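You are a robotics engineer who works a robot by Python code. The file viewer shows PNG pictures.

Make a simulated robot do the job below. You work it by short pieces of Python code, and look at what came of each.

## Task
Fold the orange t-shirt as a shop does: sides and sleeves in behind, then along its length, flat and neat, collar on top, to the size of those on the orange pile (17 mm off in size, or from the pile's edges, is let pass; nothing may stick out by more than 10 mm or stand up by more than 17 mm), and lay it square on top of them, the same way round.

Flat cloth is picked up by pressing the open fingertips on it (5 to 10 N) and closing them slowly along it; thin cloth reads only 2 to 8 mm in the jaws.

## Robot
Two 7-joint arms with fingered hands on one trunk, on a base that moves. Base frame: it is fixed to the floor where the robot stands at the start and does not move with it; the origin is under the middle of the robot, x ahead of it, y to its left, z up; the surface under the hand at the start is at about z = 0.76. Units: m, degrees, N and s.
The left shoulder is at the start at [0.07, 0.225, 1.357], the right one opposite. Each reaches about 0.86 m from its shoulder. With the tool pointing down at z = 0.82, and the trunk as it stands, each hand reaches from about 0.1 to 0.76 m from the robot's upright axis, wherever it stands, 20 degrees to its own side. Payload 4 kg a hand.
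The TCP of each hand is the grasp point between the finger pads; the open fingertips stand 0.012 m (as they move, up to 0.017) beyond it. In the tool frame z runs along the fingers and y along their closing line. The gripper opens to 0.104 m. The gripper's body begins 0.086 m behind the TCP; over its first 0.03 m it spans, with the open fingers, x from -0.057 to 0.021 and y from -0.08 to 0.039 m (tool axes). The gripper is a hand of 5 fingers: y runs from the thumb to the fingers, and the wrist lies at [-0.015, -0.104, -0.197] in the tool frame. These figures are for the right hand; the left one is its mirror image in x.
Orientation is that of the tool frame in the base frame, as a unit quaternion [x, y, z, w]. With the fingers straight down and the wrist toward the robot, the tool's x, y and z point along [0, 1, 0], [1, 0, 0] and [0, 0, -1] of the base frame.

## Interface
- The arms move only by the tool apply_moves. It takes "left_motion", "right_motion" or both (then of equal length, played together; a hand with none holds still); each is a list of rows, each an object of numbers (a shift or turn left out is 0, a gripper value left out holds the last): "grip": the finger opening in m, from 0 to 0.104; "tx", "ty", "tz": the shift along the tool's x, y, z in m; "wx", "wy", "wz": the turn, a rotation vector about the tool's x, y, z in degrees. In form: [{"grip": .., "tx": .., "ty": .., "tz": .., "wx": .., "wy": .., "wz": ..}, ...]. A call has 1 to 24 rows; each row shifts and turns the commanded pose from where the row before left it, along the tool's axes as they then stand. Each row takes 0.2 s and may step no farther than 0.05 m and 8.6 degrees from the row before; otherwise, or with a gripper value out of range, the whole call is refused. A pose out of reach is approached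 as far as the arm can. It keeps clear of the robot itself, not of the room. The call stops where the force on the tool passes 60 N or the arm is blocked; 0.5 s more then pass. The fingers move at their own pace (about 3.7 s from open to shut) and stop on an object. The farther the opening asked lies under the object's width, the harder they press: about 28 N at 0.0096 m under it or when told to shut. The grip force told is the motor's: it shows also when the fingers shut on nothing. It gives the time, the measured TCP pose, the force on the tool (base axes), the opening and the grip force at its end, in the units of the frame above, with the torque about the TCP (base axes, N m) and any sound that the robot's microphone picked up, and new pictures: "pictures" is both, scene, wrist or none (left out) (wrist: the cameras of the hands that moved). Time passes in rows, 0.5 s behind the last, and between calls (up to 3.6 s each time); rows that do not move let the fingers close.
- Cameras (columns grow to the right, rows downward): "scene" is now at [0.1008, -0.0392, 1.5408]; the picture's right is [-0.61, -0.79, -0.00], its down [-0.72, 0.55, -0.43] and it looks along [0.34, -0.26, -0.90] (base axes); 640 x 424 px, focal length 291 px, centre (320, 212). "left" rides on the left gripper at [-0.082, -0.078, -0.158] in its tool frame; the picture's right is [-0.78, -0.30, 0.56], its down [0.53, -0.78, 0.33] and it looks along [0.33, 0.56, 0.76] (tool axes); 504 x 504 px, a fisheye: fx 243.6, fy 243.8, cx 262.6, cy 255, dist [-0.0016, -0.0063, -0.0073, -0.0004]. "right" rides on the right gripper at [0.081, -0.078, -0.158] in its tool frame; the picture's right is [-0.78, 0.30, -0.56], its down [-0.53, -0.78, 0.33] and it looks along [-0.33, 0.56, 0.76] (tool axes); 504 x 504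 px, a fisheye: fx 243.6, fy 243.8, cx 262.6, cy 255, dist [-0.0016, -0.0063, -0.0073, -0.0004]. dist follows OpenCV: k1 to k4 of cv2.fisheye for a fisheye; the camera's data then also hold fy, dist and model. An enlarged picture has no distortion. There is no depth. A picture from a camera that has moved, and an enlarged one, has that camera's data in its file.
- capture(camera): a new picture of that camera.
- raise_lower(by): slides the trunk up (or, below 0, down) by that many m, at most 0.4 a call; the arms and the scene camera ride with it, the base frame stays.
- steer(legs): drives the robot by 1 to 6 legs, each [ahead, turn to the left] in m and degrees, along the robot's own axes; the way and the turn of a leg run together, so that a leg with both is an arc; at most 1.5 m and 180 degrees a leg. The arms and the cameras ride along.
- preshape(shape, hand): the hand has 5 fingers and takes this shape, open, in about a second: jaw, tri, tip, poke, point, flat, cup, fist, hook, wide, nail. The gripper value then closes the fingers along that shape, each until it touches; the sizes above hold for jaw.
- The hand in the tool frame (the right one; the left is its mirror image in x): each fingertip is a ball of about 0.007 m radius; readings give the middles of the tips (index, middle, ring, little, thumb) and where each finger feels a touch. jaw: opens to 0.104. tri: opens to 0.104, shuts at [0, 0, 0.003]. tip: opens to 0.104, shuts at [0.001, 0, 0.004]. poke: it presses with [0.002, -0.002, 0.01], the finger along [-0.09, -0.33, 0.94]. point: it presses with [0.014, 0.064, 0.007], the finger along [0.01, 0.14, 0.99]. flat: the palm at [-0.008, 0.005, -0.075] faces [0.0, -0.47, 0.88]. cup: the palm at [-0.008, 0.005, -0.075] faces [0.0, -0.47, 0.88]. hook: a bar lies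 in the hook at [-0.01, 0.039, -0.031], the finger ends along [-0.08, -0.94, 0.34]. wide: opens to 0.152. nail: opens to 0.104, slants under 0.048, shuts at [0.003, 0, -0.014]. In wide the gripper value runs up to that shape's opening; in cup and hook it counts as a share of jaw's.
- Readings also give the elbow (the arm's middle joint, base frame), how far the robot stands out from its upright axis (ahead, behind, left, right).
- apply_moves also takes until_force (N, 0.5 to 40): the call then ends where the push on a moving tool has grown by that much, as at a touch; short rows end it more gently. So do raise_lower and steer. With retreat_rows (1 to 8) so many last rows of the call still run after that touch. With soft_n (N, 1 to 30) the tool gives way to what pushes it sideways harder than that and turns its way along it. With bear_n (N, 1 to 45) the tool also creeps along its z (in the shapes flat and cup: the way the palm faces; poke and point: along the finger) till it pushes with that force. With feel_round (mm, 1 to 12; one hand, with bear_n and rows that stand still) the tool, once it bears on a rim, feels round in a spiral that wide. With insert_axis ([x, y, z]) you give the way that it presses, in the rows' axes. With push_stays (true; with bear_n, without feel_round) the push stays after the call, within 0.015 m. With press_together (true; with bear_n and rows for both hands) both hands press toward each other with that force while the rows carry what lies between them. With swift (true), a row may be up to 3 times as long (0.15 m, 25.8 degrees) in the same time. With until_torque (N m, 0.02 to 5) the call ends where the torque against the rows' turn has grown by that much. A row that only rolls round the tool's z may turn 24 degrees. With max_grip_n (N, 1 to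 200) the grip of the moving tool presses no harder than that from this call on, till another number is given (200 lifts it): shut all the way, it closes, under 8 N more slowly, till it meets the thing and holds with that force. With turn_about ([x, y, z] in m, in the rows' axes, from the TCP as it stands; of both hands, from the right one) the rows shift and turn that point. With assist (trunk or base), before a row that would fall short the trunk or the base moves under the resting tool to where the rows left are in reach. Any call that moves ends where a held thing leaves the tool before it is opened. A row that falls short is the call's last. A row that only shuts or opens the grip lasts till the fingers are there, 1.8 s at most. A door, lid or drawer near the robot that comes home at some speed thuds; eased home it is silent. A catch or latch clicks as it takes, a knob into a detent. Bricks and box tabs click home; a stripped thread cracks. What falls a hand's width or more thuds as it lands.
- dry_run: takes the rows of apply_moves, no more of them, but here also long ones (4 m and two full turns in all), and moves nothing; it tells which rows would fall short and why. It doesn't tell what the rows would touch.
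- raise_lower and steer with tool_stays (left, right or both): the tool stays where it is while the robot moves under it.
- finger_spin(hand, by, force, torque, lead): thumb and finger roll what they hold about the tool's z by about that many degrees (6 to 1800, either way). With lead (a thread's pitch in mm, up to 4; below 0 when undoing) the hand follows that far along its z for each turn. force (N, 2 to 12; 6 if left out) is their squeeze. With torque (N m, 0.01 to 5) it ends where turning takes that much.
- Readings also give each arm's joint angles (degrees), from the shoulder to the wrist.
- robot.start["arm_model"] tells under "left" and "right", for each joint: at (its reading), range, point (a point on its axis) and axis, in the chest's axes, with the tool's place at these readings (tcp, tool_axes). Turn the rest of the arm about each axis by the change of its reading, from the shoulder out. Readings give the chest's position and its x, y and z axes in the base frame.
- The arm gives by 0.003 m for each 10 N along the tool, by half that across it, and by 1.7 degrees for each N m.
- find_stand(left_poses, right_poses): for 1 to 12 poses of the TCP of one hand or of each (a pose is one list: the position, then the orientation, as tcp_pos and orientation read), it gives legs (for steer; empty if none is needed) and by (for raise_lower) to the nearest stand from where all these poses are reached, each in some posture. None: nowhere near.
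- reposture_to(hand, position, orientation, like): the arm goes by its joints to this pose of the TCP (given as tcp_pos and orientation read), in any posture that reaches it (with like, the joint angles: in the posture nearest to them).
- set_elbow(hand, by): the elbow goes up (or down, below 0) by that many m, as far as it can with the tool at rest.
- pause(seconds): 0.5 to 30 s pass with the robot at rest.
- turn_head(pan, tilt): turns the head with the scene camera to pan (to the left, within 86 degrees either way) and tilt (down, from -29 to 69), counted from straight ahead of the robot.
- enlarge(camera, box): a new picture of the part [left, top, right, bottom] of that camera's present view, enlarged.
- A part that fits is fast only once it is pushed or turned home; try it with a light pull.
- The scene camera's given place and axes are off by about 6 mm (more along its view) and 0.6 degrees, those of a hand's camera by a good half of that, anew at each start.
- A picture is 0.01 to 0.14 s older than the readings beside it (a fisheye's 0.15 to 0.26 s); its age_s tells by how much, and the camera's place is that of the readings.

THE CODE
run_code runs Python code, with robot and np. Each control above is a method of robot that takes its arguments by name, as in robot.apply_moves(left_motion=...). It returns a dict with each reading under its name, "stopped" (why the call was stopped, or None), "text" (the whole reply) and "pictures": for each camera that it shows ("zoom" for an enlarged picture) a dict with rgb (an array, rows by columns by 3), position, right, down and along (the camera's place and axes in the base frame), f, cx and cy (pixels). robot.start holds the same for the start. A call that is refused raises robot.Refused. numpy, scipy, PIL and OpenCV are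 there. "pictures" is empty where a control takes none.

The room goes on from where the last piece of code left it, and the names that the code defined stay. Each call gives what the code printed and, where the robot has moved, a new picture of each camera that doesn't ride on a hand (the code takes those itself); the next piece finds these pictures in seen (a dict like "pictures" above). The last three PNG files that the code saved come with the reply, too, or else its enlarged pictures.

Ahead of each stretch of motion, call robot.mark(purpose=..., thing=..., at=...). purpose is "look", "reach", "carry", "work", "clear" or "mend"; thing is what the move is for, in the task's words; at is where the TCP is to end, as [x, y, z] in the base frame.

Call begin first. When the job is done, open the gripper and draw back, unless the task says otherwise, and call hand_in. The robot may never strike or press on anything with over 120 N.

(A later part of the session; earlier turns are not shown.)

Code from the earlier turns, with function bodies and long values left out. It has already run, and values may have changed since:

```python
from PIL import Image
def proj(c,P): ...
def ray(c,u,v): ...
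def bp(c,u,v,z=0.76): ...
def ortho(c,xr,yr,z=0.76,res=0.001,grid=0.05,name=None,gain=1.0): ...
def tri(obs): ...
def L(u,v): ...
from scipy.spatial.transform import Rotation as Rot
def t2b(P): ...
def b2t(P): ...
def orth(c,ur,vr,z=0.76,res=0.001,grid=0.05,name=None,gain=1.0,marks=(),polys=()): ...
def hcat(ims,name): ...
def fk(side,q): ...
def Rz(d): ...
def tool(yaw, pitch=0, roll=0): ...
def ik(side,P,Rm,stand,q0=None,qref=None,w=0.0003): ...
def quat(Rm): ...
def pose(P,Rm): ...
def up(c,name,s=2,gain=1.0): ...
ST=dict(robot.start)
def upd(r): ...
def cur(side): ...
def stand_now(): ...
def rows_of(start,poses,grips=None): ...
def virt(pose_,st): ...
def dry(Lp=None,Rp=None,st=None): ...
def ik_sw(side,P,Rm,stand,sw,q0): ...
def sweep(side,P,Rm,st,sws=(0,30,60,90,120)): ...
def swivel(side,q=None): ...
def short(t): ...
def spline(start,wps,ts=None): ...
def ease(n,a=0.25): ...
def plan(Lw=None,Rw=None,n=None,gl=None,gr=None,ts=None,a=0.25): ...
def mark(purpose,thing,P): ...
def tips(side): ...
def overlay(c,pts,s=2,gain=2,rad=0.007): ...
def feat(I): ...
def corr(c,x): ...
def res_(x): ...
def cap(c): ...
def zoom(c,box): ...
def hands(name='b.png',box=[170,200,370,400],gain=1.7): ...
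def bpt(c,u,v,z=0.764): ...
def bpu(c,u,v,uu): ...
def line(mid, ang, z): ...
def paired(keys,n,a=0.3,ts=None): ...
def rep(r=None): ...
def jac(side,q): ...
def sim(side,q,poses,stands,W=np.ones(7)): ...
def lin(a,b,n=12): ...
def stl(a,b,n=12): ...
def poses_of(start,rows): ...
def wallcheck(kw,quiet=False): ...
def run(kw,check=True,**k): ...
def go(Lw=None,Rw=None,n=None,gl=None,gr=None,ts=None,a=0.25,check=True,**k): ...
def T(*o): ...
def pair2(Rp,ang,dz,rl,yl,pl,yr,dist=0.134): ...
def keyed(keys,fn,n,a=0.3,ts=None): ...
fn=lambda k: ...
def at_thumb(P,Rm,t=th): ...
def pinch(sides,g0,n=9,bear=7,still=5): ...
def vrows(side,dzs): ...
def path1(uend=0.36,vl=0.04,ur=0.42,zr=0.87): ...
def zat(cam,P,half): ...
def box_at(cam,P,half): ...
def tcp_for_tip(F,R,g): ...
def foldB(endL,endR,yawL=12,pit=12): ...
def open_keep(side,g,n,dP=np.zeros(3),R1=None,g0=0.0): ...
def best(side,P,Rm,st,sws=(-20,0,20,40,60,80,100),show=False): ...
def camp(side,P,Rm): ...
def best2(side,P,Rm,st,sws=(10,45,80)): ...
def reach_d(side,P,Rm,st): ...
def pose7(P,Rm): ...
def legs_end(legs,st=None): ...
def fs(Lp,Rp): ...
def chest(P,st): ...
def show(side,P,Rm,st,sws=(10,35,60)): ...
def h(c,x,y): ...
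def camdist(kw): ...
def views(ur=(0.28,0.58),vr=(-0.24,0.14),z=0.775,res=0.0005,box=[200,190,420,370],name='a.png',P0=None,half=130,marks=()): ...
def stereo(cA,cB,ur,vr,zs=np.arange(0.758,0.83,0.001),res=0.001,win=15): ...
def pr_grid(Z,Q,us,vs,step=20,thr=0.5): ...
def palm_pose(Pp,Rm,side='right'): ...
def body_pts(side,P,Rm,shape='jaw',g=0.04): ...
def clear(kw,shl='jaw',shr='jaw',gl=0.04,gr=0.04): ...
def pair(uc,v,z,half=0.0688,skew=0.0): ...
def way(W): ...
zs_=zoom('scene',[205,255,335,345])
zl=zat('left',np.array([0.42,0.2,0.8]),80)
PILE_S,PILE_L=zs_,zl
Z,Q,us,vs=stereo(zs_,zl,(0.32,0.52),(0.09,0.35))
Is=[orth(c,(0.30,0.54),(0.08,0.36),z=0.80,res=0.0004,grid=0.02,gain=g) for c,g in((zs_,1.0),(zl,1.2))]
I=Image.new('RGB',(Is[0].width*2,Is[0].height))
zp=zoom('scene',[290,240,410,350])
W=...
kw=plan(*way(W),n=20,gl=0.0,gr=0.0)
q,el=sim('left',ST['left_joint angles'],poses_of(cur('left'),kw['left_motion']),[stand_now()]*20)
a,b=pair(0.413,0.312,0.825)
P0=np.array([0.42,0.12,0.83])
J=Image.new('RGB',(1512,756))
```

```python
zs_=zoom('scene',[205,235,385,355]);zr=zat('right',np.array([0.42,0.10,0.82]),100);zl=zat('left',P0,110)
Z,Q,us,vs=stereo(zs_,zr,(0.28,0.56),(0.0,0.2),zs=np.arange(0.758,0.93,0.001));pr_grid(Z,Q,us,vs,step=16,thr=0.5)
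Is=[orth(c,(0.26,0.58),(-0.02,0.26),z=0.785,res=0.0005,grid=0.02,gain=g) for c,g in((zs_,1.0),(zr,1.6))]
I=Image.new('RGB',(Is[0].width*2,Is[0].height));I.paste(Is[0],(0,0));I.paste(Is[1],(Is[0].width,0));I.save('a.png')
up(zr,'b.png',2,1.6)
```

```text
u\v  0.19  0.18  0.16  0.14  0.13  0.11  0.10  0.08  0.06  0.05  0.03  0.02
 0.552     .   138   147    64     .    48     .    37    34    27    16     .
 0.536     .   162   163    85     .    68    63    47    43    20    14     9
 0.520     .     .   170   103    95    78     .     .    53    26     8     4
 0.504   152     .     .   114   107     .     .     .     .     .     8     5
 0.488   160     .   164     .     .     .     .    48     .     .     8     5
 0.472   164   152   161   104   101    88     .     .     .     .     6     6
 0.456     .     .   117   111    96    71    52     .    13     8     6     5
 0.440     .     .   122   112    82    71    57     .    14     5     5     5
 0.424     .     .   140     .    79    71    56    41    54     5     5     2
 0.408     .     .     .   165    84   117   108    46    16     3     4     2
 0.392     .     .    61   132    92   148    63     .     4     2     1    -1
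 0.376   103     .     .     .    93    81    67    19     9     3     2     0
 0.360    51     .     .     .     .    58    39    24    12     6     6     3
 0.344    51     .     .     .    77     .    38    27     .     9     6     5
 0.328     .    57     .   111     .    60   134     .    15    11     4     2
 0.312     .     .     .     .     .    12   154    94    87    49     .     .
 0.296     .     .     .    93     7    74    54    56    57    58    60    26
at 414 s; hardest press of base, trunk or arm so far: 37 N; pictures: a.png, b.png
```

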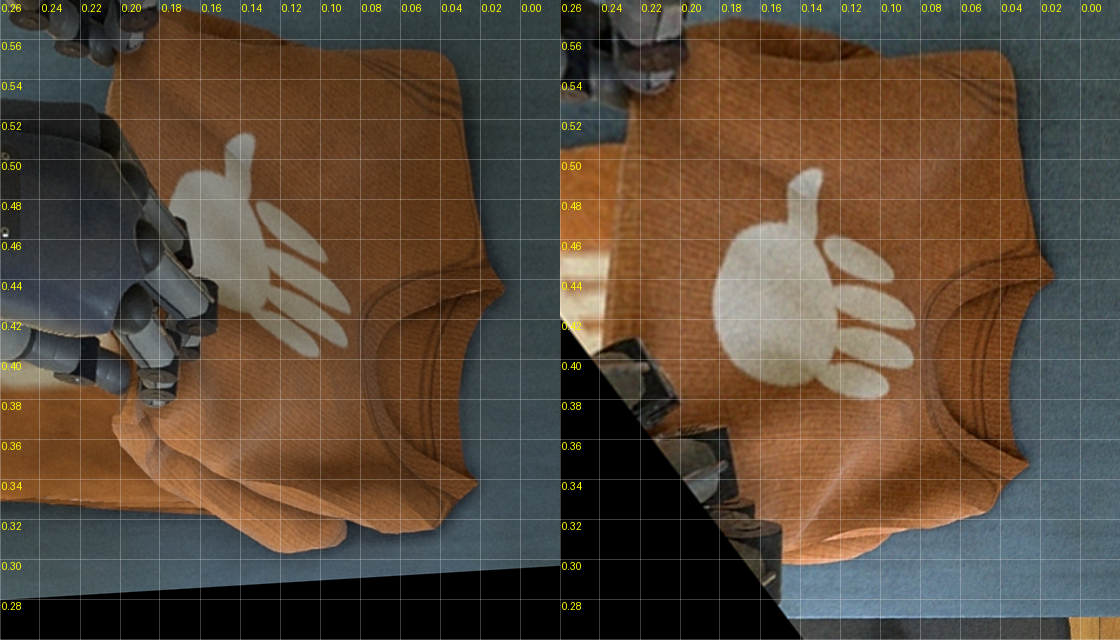

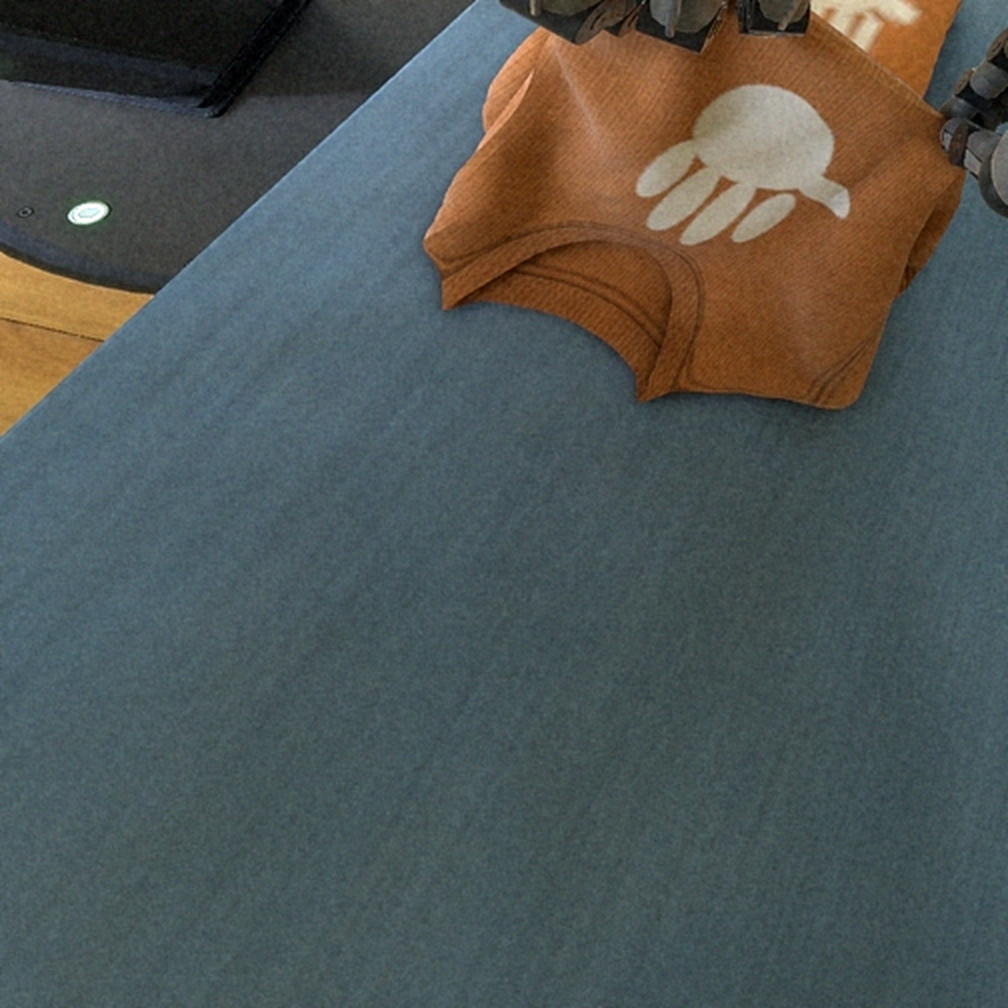

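```python
mark('mend','orange t-shirt, whose side folds came open, back onto the table',np.array([0.49,-0.135,0.79]))
r=go(*way([(0.416,0.14,0.965,0,6,-5),(0.42,0.095,1.0,0,0,0),(0.422,0.075,1.008,0,-3,3)]),n=10,gl=0.0,gr=0.0)
P0=np.array([0.42,0.07,0.87])
J=Image.new('RGB',(1512,756));J.paste(up(zat('left',P0,110),None,1.5,1.3),(0,0));J.paste(up(zat('right',P0,110),None,1.5,1.8),(756,0));J.save('b.png')
zs_=zoom('scene',[205,235,385,355]);up(zs_,'a.png',2,1.1)
Is=[orth(c,(0.30,0.54),(0.08,0.36),z=0.80,res=0.0004,grid=0.02) for c in(PILE_S,zs_)]
I=Image.new('RGB',(Is[0].width*2,Is[0].height));I.paste(Is[0],(0,0));I.paste(Is[1],(Is[0].width,0));I.save('c.png')
```

```text
pred elbow min v -0.324 z 1.161, wrist min v -0.039 [ 67.  50. -75. 109.  91. -55. -25.]
t 416.1 stopped: None stand [-0.001  0.064 13.452  1.277]
  l [0.3536 0.0753 1.0089] yaw -89.9 tilt 2.8 w 0.0014 gf 27.8 F [ 0.9  1.2 -1. ] elb [0.277 0.463 1.161] q [ 68.  21. -79. 114.  80. -67. -14.]
  r [0.4906 0.0745 1.0075] yaw 89.8 tilt 3.1 w 0.0028 gf 28.6 F [-0.7  0.9 -1.2] elb [ 0.38  -0.325  1.194] q [ 67.  50. -75. 109.  91. -54. -25.]
  !! hardest press of base, trunk or arm so far: 37 N
at 417 s; hardest press of base, trunk or arm so far: 37 N; pictures: scene, b.png, a.png, c.png
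```

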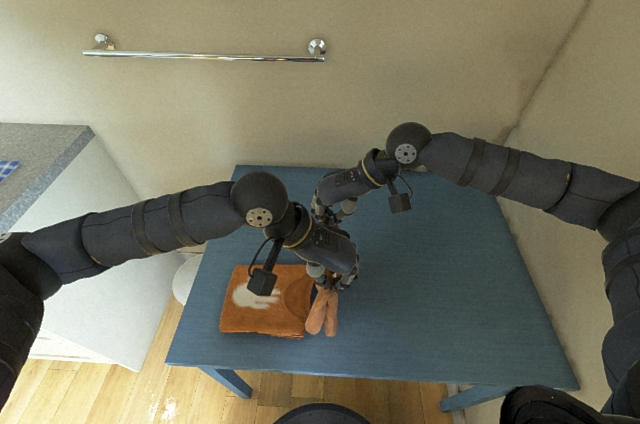

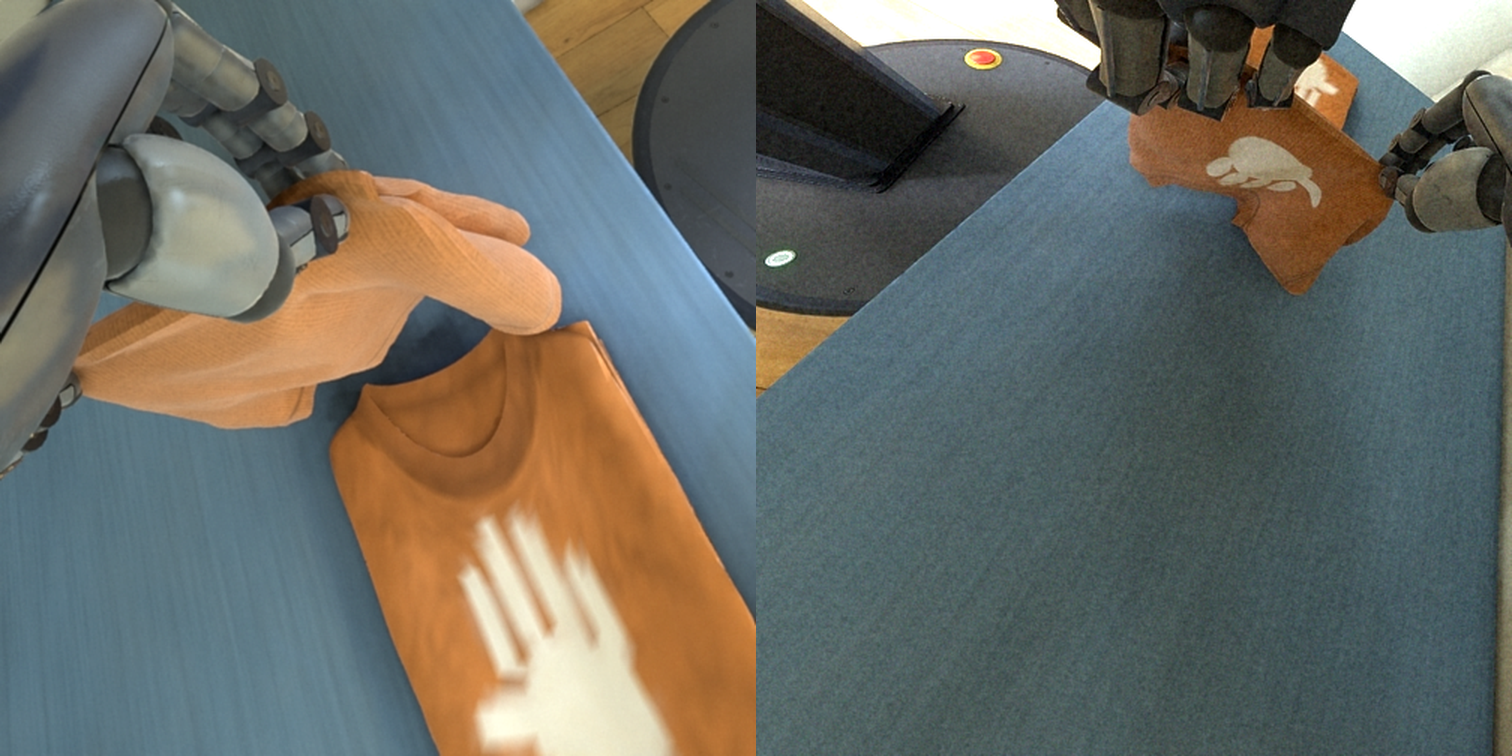

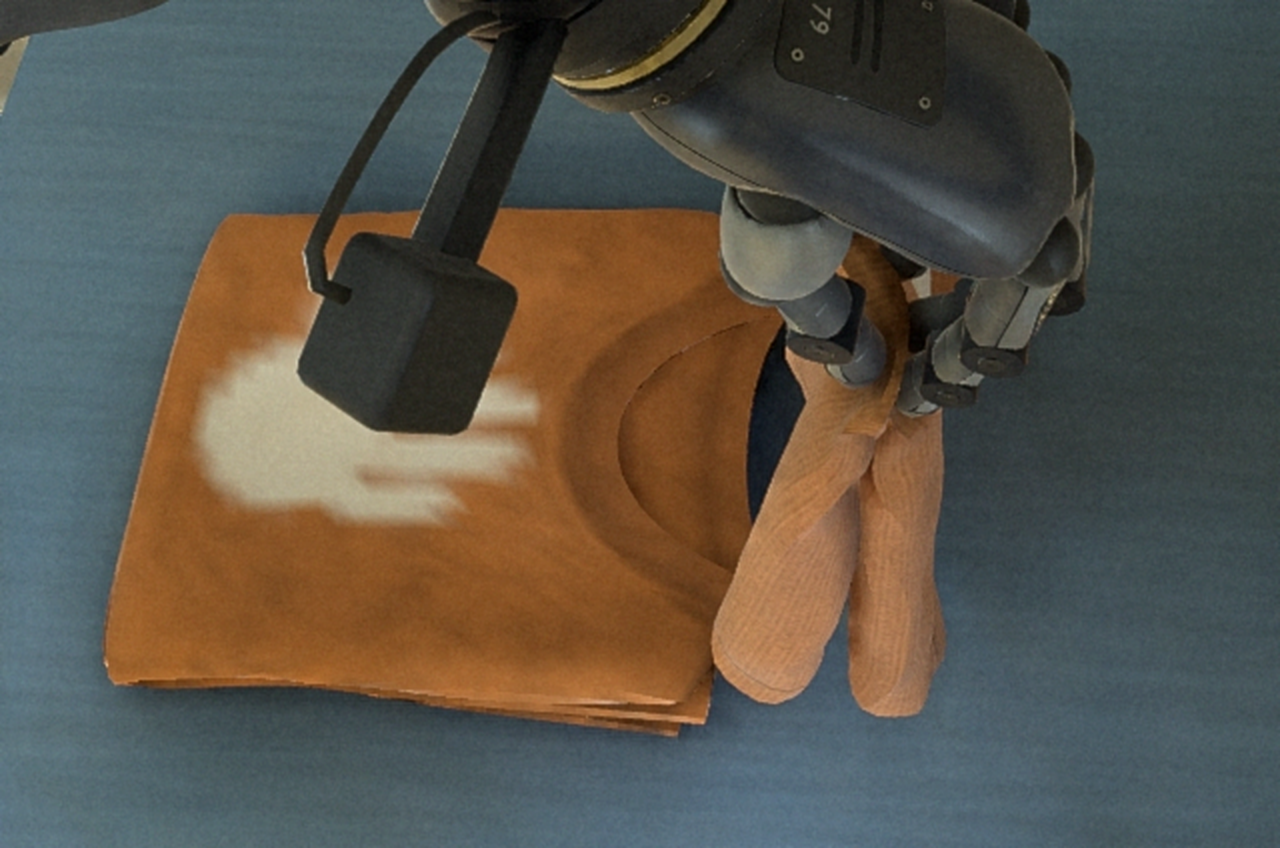

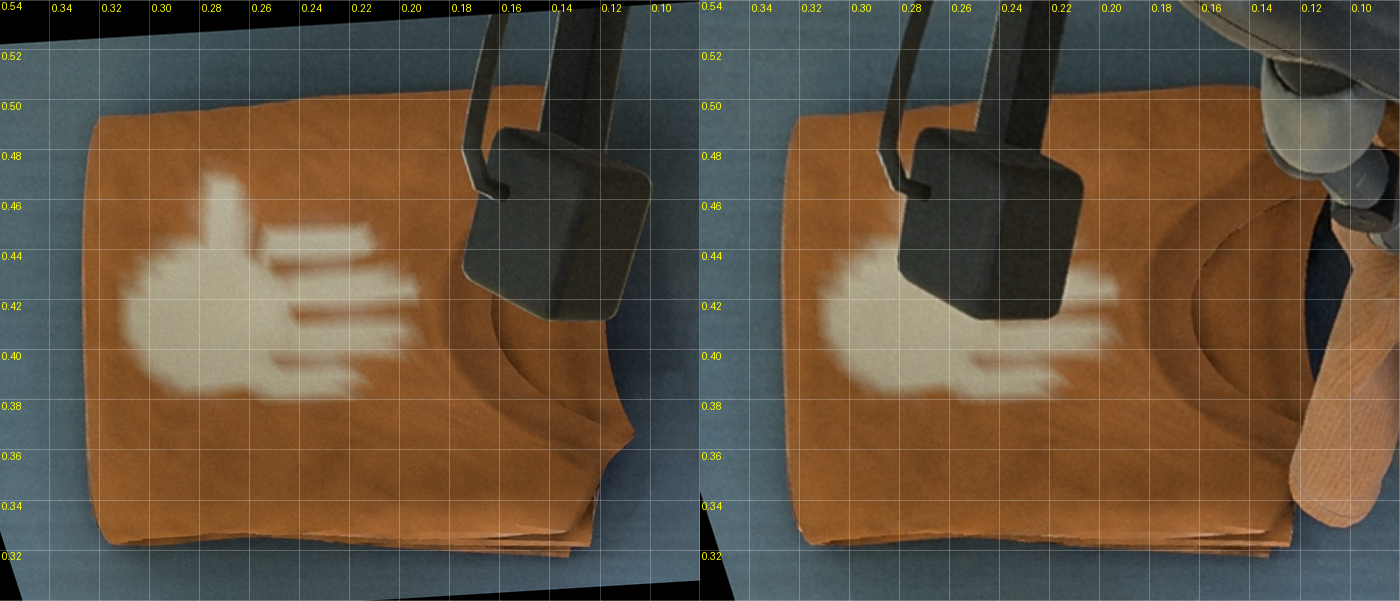

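```python
r=robot.steer(legs=[[0,-29]],tool_stays='both');rep(r)
W=[(0.424,0.06,0.972,0,-4,0),(0.425,0.015,0.935,0,-8,-3),(0.425,-0.045,0.89,0,-12,-4),(0.425,-0.10,0.84,0,-14,0),(0.425,-0.135,0.80,0,-14,6)]
kw=plan(*way(W),n=18,gl=0.0,gr=0.0);print(robot.dry_run(**kw)['text'][:200]);print(wallcheck(kw));print(clear(kw,gl=0,gr=0),swivel('right'))
```

```text
t 425.2 stopped: None stand [ -0.      0.064 -15.136   1.275]
  l [0.3536 0.0781 1.0084] yaw -89.2 tilt 2.8 w 0.0014 gf 28.0 F [1.4 2.2 0.8] elb [0.357 0.483 1.19 ] q [ 61.  59. -74. 138.  72. -60.   3.]
  r [0.491  0.078  1.0073] yaw 90.2 tilt 3.2 w 0.0028 gf 28.1 F [ 0.4 -0.9  0.2] elb [ 0.307 -0.275  1.178] q [ 72.   7. -79.  78.  96. -63. -42.]
  !! hardest press of base, trunk or arm so far: 37 N
every row is in reach
left fingertips at the last pose, as now bent (base frame): [[0.28, -0.252, 0.793], [0.295, -0.259, 0.793], [0.314, -0.261, 0.798], [0.327, -0.269, 0.811], [0.29, -0.241, 0.801]]
  pred elbow min v -0.343 z 1.093, wrist min v -0.259 [ 54.  21. -75.  55. 107. -64. -89.]
True
[0.052 0.051 0.05  0.048 0.047 0.045 0.044 0.043 0.042 0.041 0.04  0.041 0.043 0.043 0.044 0.045 0.046 0.046] 72.11283296980463
at 425 s; hardest press of base, trunk or arm so far: 37 N; pictures: scene
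```

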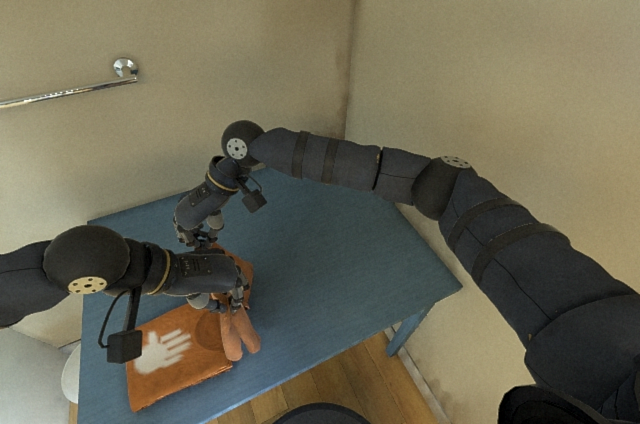

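```python
r=run(kw)
P0=np.array([0.44,-0.02,0.78])
J=Image.new('RGB',(1512,756));J.paste(up(zat('left',P0,120),None,1.5,1.3),(0,0));J.paste(up(zat('right',P0,100),None,1.5,1.6),(756,0));J.save('b.png')
zs_=zoom('scene',[195,215,375,355]);up(zs_,'a.png',2,1.2)
```

```text
pred elbow min v -0.343 z 1.093, wrist min v -0.259 [ 54.  21. -75.  55. 107. -64. -89.]
t 430.1 stopped: None stand [ -0.001   0.063 -15.108   1.275]
  l [ 0.3559 -0.1348  0.7999] yaw -89.7 tilt 13.9 w 0.0011 gf 27.9 F [0.5 1.7 1. ] elb [0.38  0.226 1.068] q [ 51.   9. -89.  86.  49. -60.   6.]
  r [ 0.4937 -0.1353  0.8003] yaw 90.1 tilt 5.9 w 0.0025 gf 27.7 F [-1.9  0.7  1.3] elb [ 0.225 -0.337  1.09 ] q [ 53.  22. -73.  56. 106. -64. -89.]
  !! hardest press of base, trunk or arm so far: 37 N
at 430 s; hardest press of base, trunk or arm so far: 37 N; pictures: scene, b.png, a.png
```

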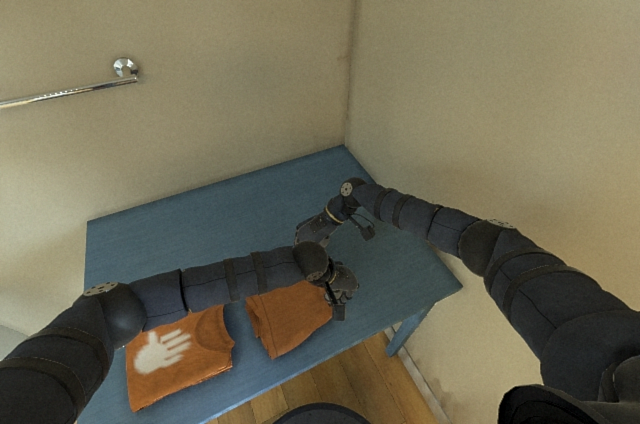

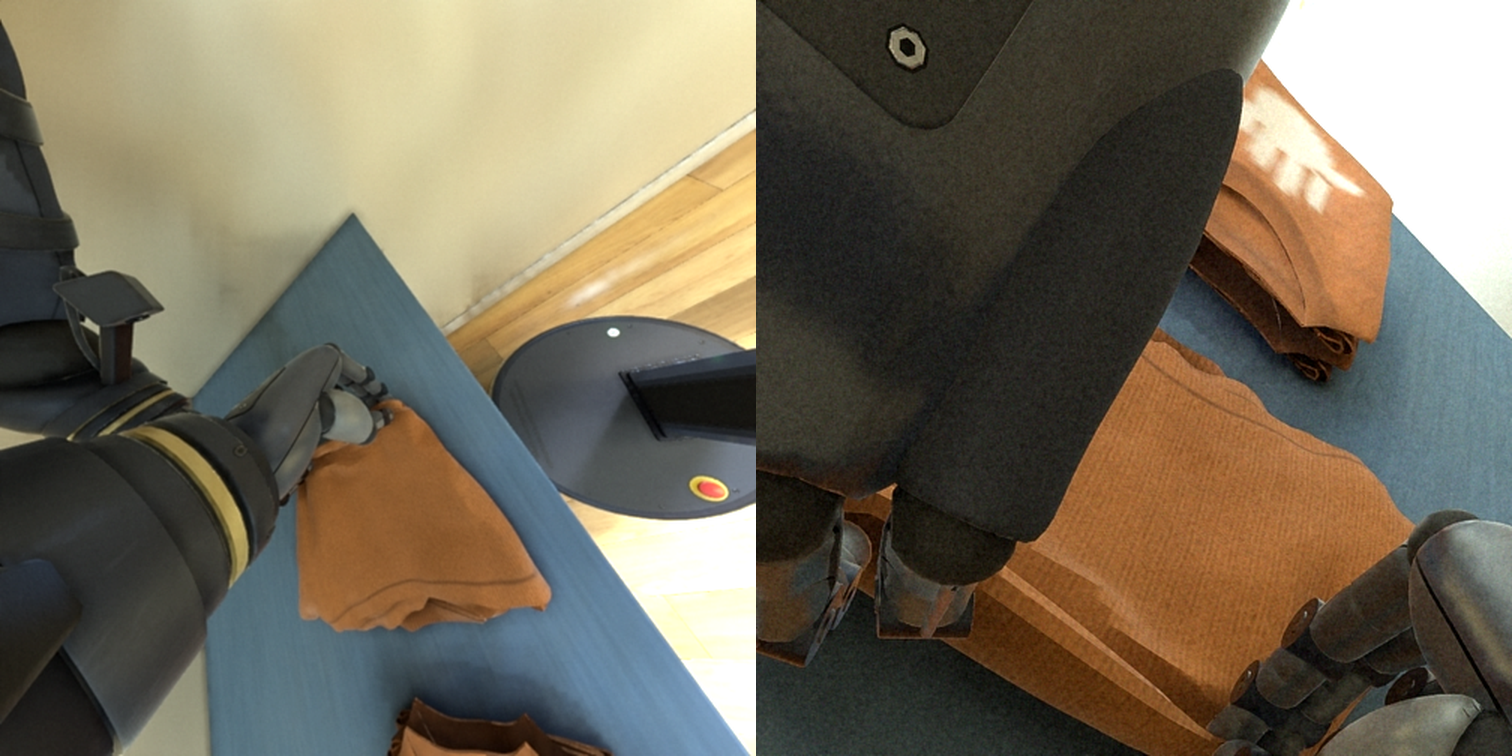

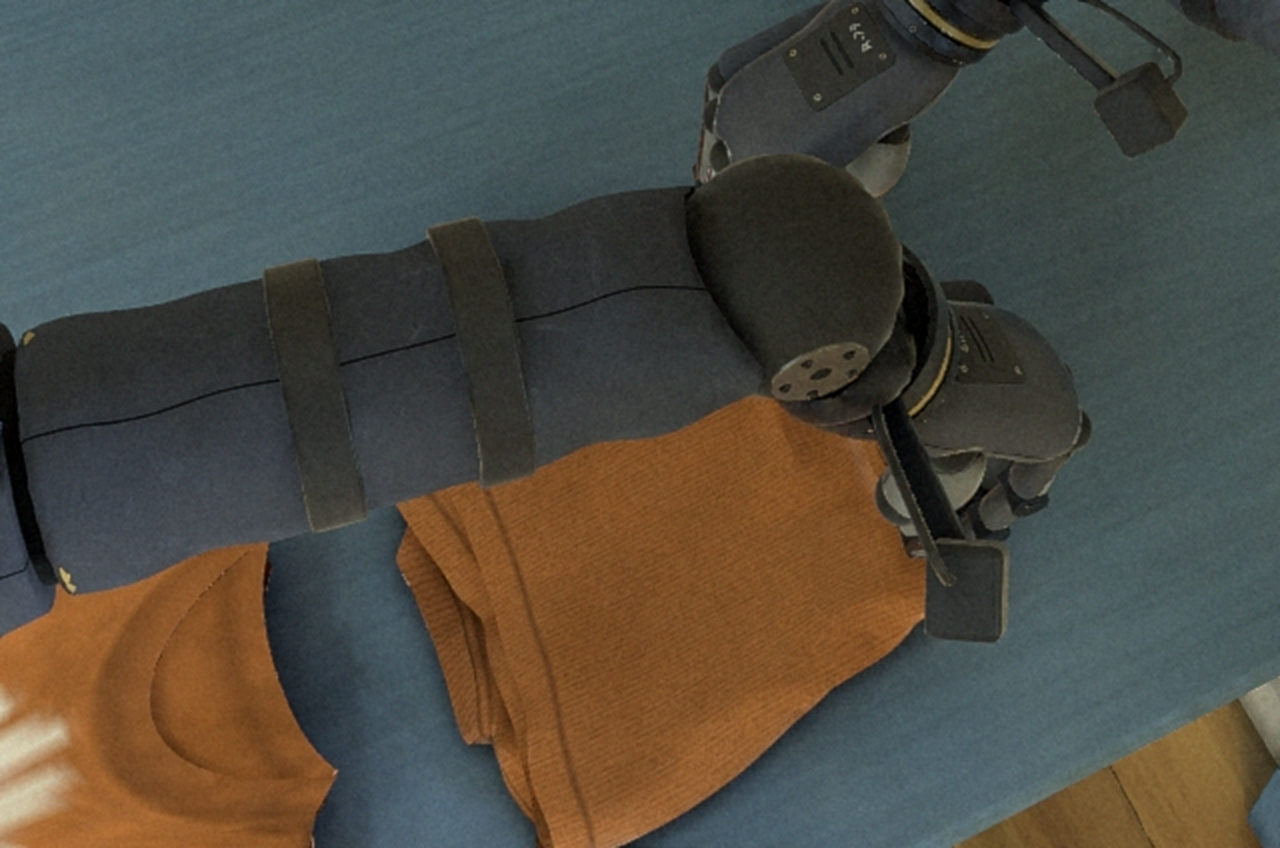

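```python
def open_keep(side,g,n,dP=np.zeros(3),R1=None,g0=0.0,keep='fingers'):
    P,Rm=cur(side);R1=Rm if R1 is None else R1;sg=1 if keep=='fingers' else -1
    F=P+Rm@np.array([0,sg*(g0/2+0.007),0.004]);ps=[];gs=[]
    for k in range(1,n+1):
        s=k/n;Rk=(Rot.from_matrix(Rm)*Rot.from_rotvec(s*(Rot.from_matrix(Rm).inv()*Rot.from_matrix(R1)).as_rotvec())).as_matrix()
        gk=g0+(g-g0)*s;ps.append((F+dP*s-Rk@np.array([0,sg*(gk/2+0.007),0.004]),Rk));gs.append(float(gk))
    return rows_of(cur(side),ps,gs),ps[-1]
rl,pl=open_keep('left',0.036,7,np.array([0,-0.002,-0.008]),tool(-90,-4),keep='thumb')
rr,pr=open_keep('right',0.036,7,np.array([0,-0.002,-0.008]),tool(90,2),keep='fingers')
r=run(dict(left_motion=rl+[dict(grip=0.036)],right_motion=rr+[dict(grip=0.036)]))
PL,RL=cur('left');PR,RR=cur('right')
Lw=[(PL+[0,-0.006,0.025],RL),(np.array([0.345,-0.09,0.86]),tool(-90,0)),(np.array([0.335,0.07,0.885]),tool(-90,0))]
Rw=[(PR+[0,-0.006,0.025],tool(90,0)),(np.array([0.52,-0.11,0.86]),tool(88,0)),(np.array([0.56,-0.02,0.885]),tool(85,0))]
kw=plan(Lw,Rw,n=12,ts=[0,0.2,0.55,1],gl=0.036,gr=0.036);print(clear(kw));r=run(kw)
P0=np.array([0.43,-0.01,0.78])
zl=zat('left',P0,120);zr=zat('right',P0,120)
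J=Image.new('RGB',(1512,756));J.paste(up(zl,None,1.5,1.3),(0,0));J.paste(up(zr,None,1.5,1.6),(756,0));J.save('b.png')
zs_=zoom('scene',[195,225,375,365]);up(zs_,'a.png',2,1.2)
Is=[orth(c,(0.27,0.59),(-0.2,0.12),z=0.78,res=0.0005,grid=0.02,gain=g) for c,g in((zs_,1.2),(zr,1.6))]
I=Image.new('RGB',(Is[0].width*2,Is[0].height));I.paste(Is[0],(0,0));I.paste(Is[1],(Is[0].width,0));I.save('c.png')
```

```text
pred elbow min v -0.340 z 1.090, wrist min v -0.266 [ 54.  22. -75.  55. 103. -64. -88.]
t 432.0 stopped: None stand [ -0.001   0.064 -15.108   1.276]
  l [ 0.3564 -0.154   0.7921] yaw -90.2 tilt 4.1 w 0.035 gf 0.1 F [1.4 1.6 0.4] elb [0.37  0.241 1.054] q [ 47.  11. -88.  86.  46. -49.   3.]
  r [ 0.4936 -0.1551  0.7921] yaw 90.1 tilt 2.1 w 0.0353 gf 0.1 F [0.7 0.9 1.6] elb [ 0.229 -0.341  1.097] q [ 54.  22. -77.  55. 105. -64. -89.]
  !! hardest press of base, trunk or arm so far: 37 N
[0.051 0.05  0.049 0.051 0.06  0.073 0.085 0.099 0.117 0.134 0.145 0.149]
  pred elbow min v -0.357 z 1.098, wrist min v -0.267 [ 65.   6. -79.  52.  99. -62. -66.]
t 434.9 stopped: None stand [ -0.001   0.064 -15.115   1.276]
  l [0.3346 0.0699 0.885 ] yaw -90.0 tilt 0.2 w 0.0353 gf 0.0 F [0.7 1.4 0.6] elb [0.335 0.48  1.14 ] q [ 46.  56. -85. 130.  52. -45.   0.]
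  r [ 0.5609 -0.0197  0.8846] yaw 84.8 tilt 0.3 w 0.0353 gf 0.0 F [-0.5 -1.6 -0.5] elb [ 0.294 -0.264  1.138] q [ 65.   6. -78.  52.  98. -62. -65.]
  !! hardest press of base, trunk or arm so far: 37 N
at 435 s; hardest press of base, trunk or arm so far: 37 N; pictures: scene, b.png, a.png, c.png
```

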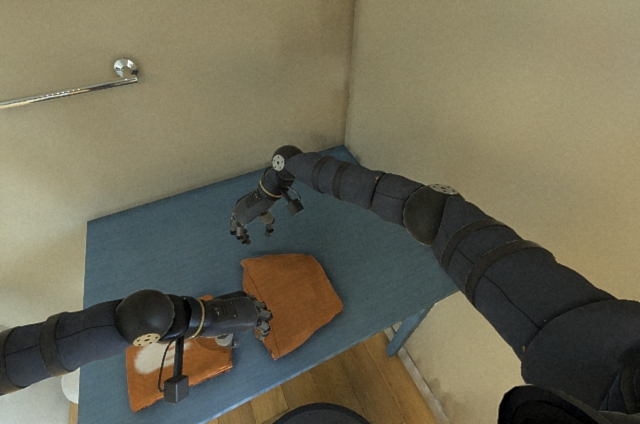

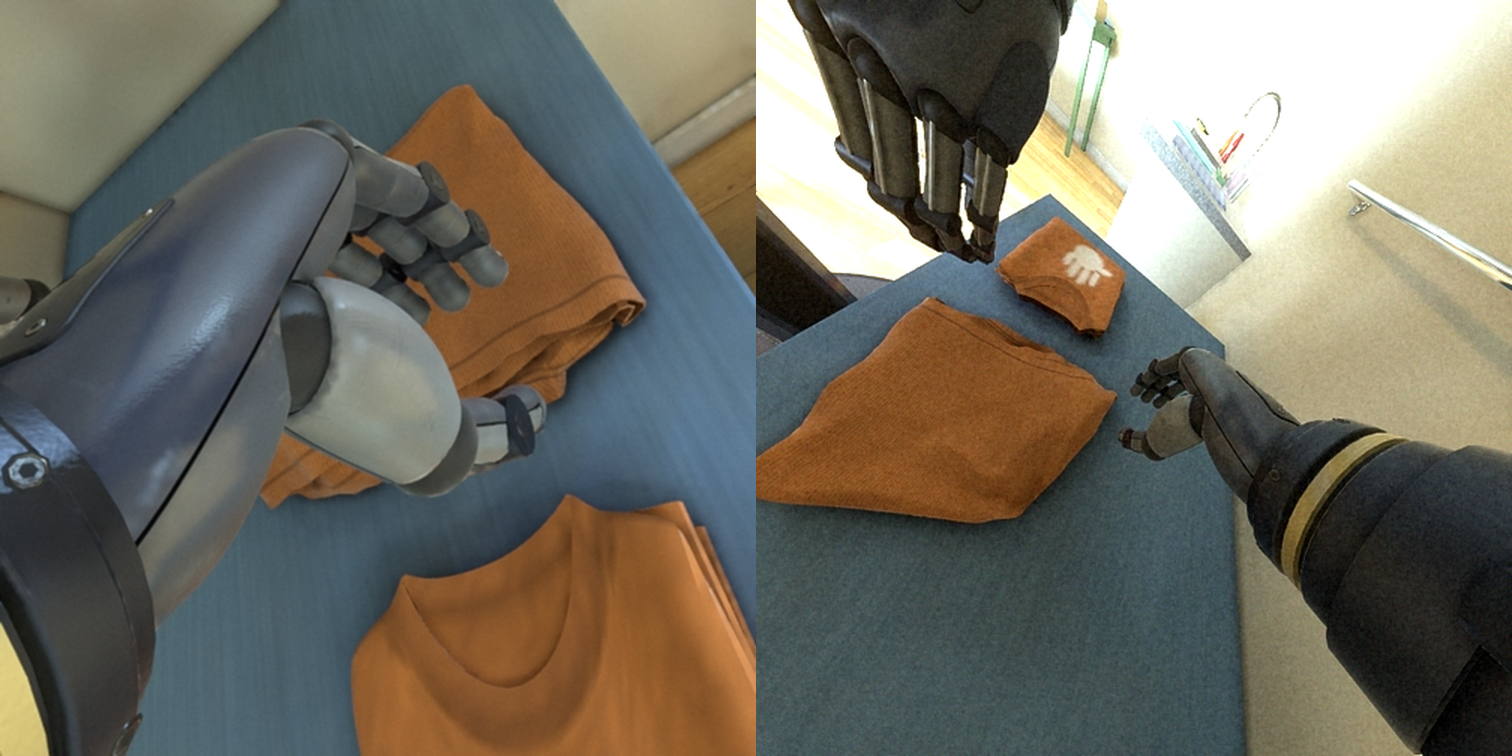

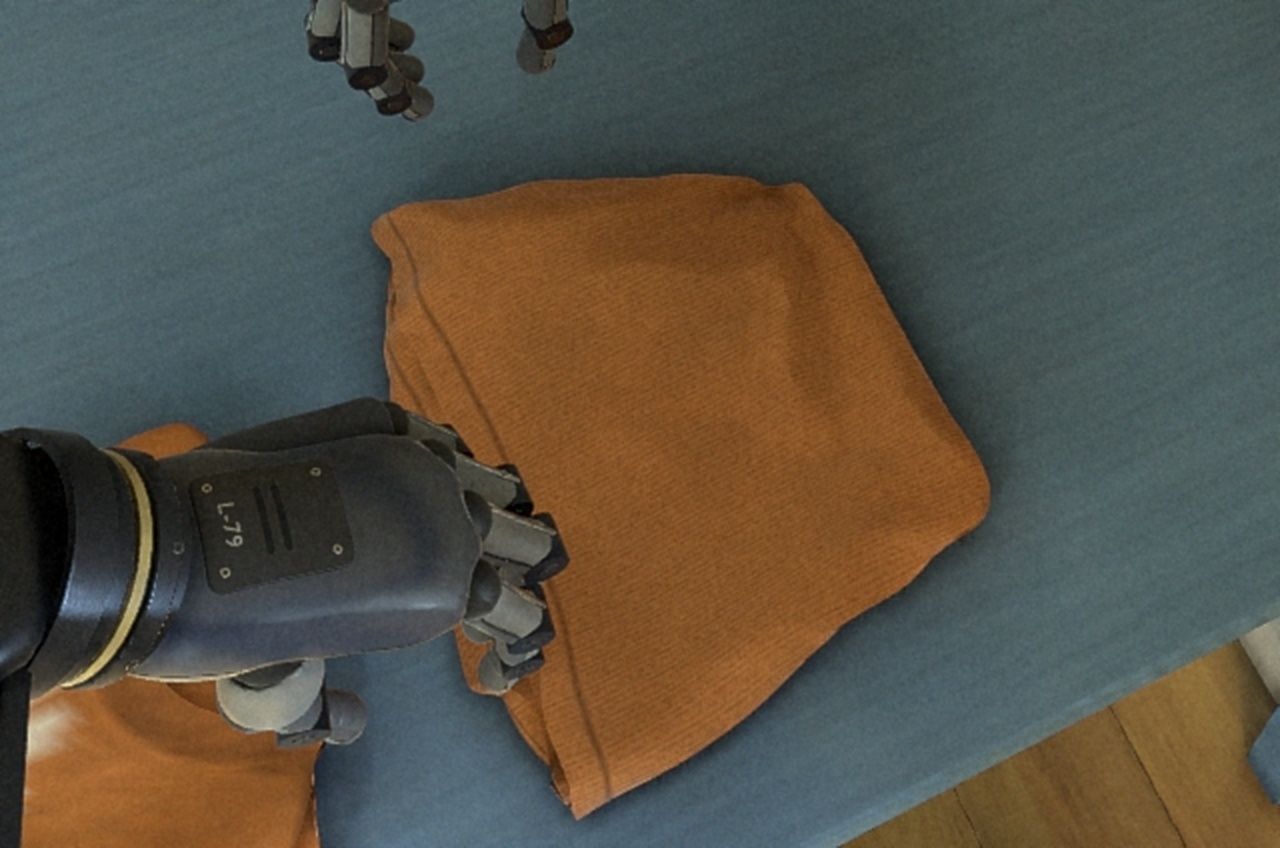

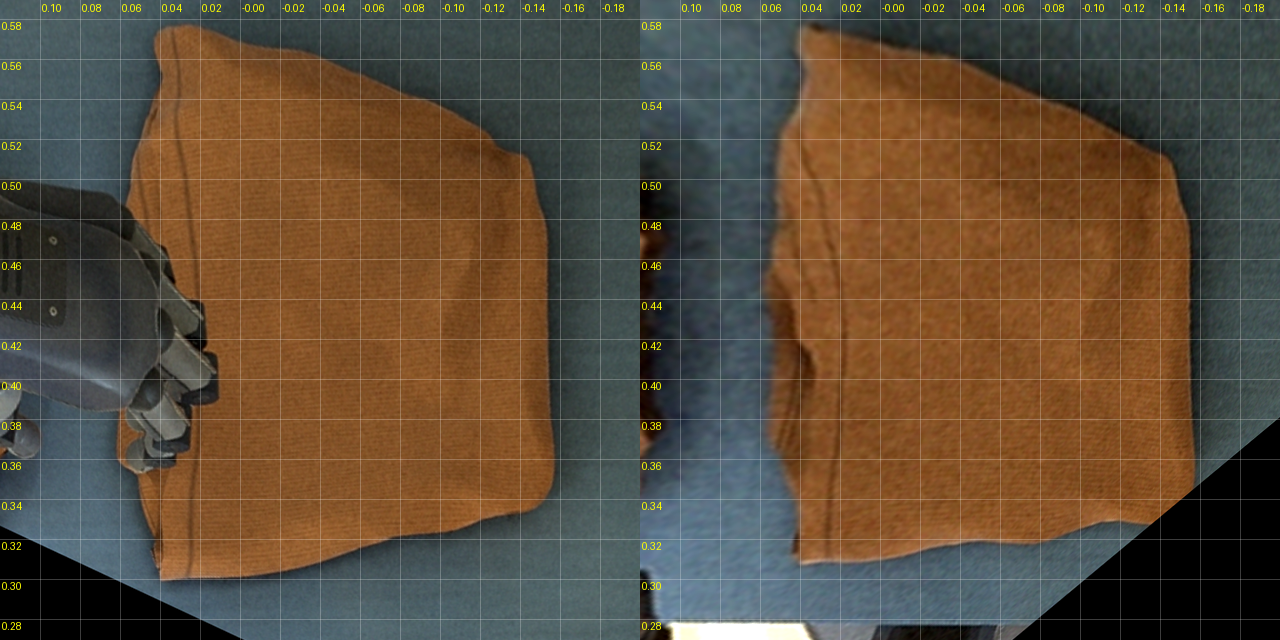

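```python
J=Image.new('RGB',(1512,756));J.paste(up(zat('left',np.array([0.52,0.04,0.775]),32),None,1.5,1.4),(0,0));J.paste(up(zat('left',np.array([0.33,0.04,0.775]),40),None,1.5,1.3),(756,0));J.save('a.png')
J=Image.new('RGB',(1512,756));J.paste(up(zat('right',np.array([0.54,0.0,0.775]),55),None,1.5,1.7),(0,0));J.paste(up(zat('right',np.array([0.34,0.02,0.775]),55),None,1.5,1.7),(756,0));J.save('b.png')
zr=zat('right',np.array([0.44,-0.03,0.78]),130)
Z,Q,us,vs=stereo(zs_,zr,(0.29,0.59),(-0.16,0.08));pr_grid(Z,Q,us,vs,step=16,thr=0.45)
```

```text
u\v  0.07  0.06  0.04  0.02  0.01 -0.01 -0.02 -0.04 -0.06 -0.07 -0.09 -0.10 -0.12 -0.14 -0.15
 0.582     .     .    24     .    25    17     .     .     .     .     .     .     .     .     .
 0.566     .     .    17    33    25    23    25    24    23     .     .     .     .     .     .
 0.550     .    16    18     .     .     .    27    25    25    26    26     .     .     .     .
 0.534     .    19    20     .     .    44    40     .     .    26    28    28    26     .     .
 0.518     .    18     .    36     .     .     .    16    41     .     .    29    26    19    18
 0.502     .    14     .    32     .     .     .     .    37     .     .    36     .    20    10
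 0.486     .    14    68    26     .     .     .    33     .    37     .     .     .    21    11
 0.470    50    18     .    23     .     .     .     .    25     .     .     .    37    22     5
 0.454     2     5     .    21     .     .     .     .     .     .     .    37    39    45     5
 0.438     .    -2     6    43    17     .     .     .    12     .     .    20    18    57     6
 0.422     .    56    32    56    56     .     .     .     .     9     .    18     .    38     6
 0.406    13     7    58     .     .     .     .     .     .     .     .     .     .    41     9
 0.390    36     .     .     5    36     .     .     .     .     .     .     .     .    22    13
 0.374     .     .     .     4     .    13     .     .     .     .     .     .     .    25    20
 0.358    69     .     .     .     .     .     .     .     .     .     .     .     .     .     .
 0.342     .    -2     .    22     .     .     .     .    60     .     .     .     .     .    21
 0.326    60     .    22    23     .     .     .     9     .     .    21    17    37    28    21
 0.310     .     .     .    11    11     9     7     8    58    21     .    47    41     .     .
 0.294     .    68    -2    11    11    10     7     6     .    12     .     .     .     .     .
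at 435 s; hardest press of base, trunk or arm so far: 37 N; pictures: a.png, b.png
```

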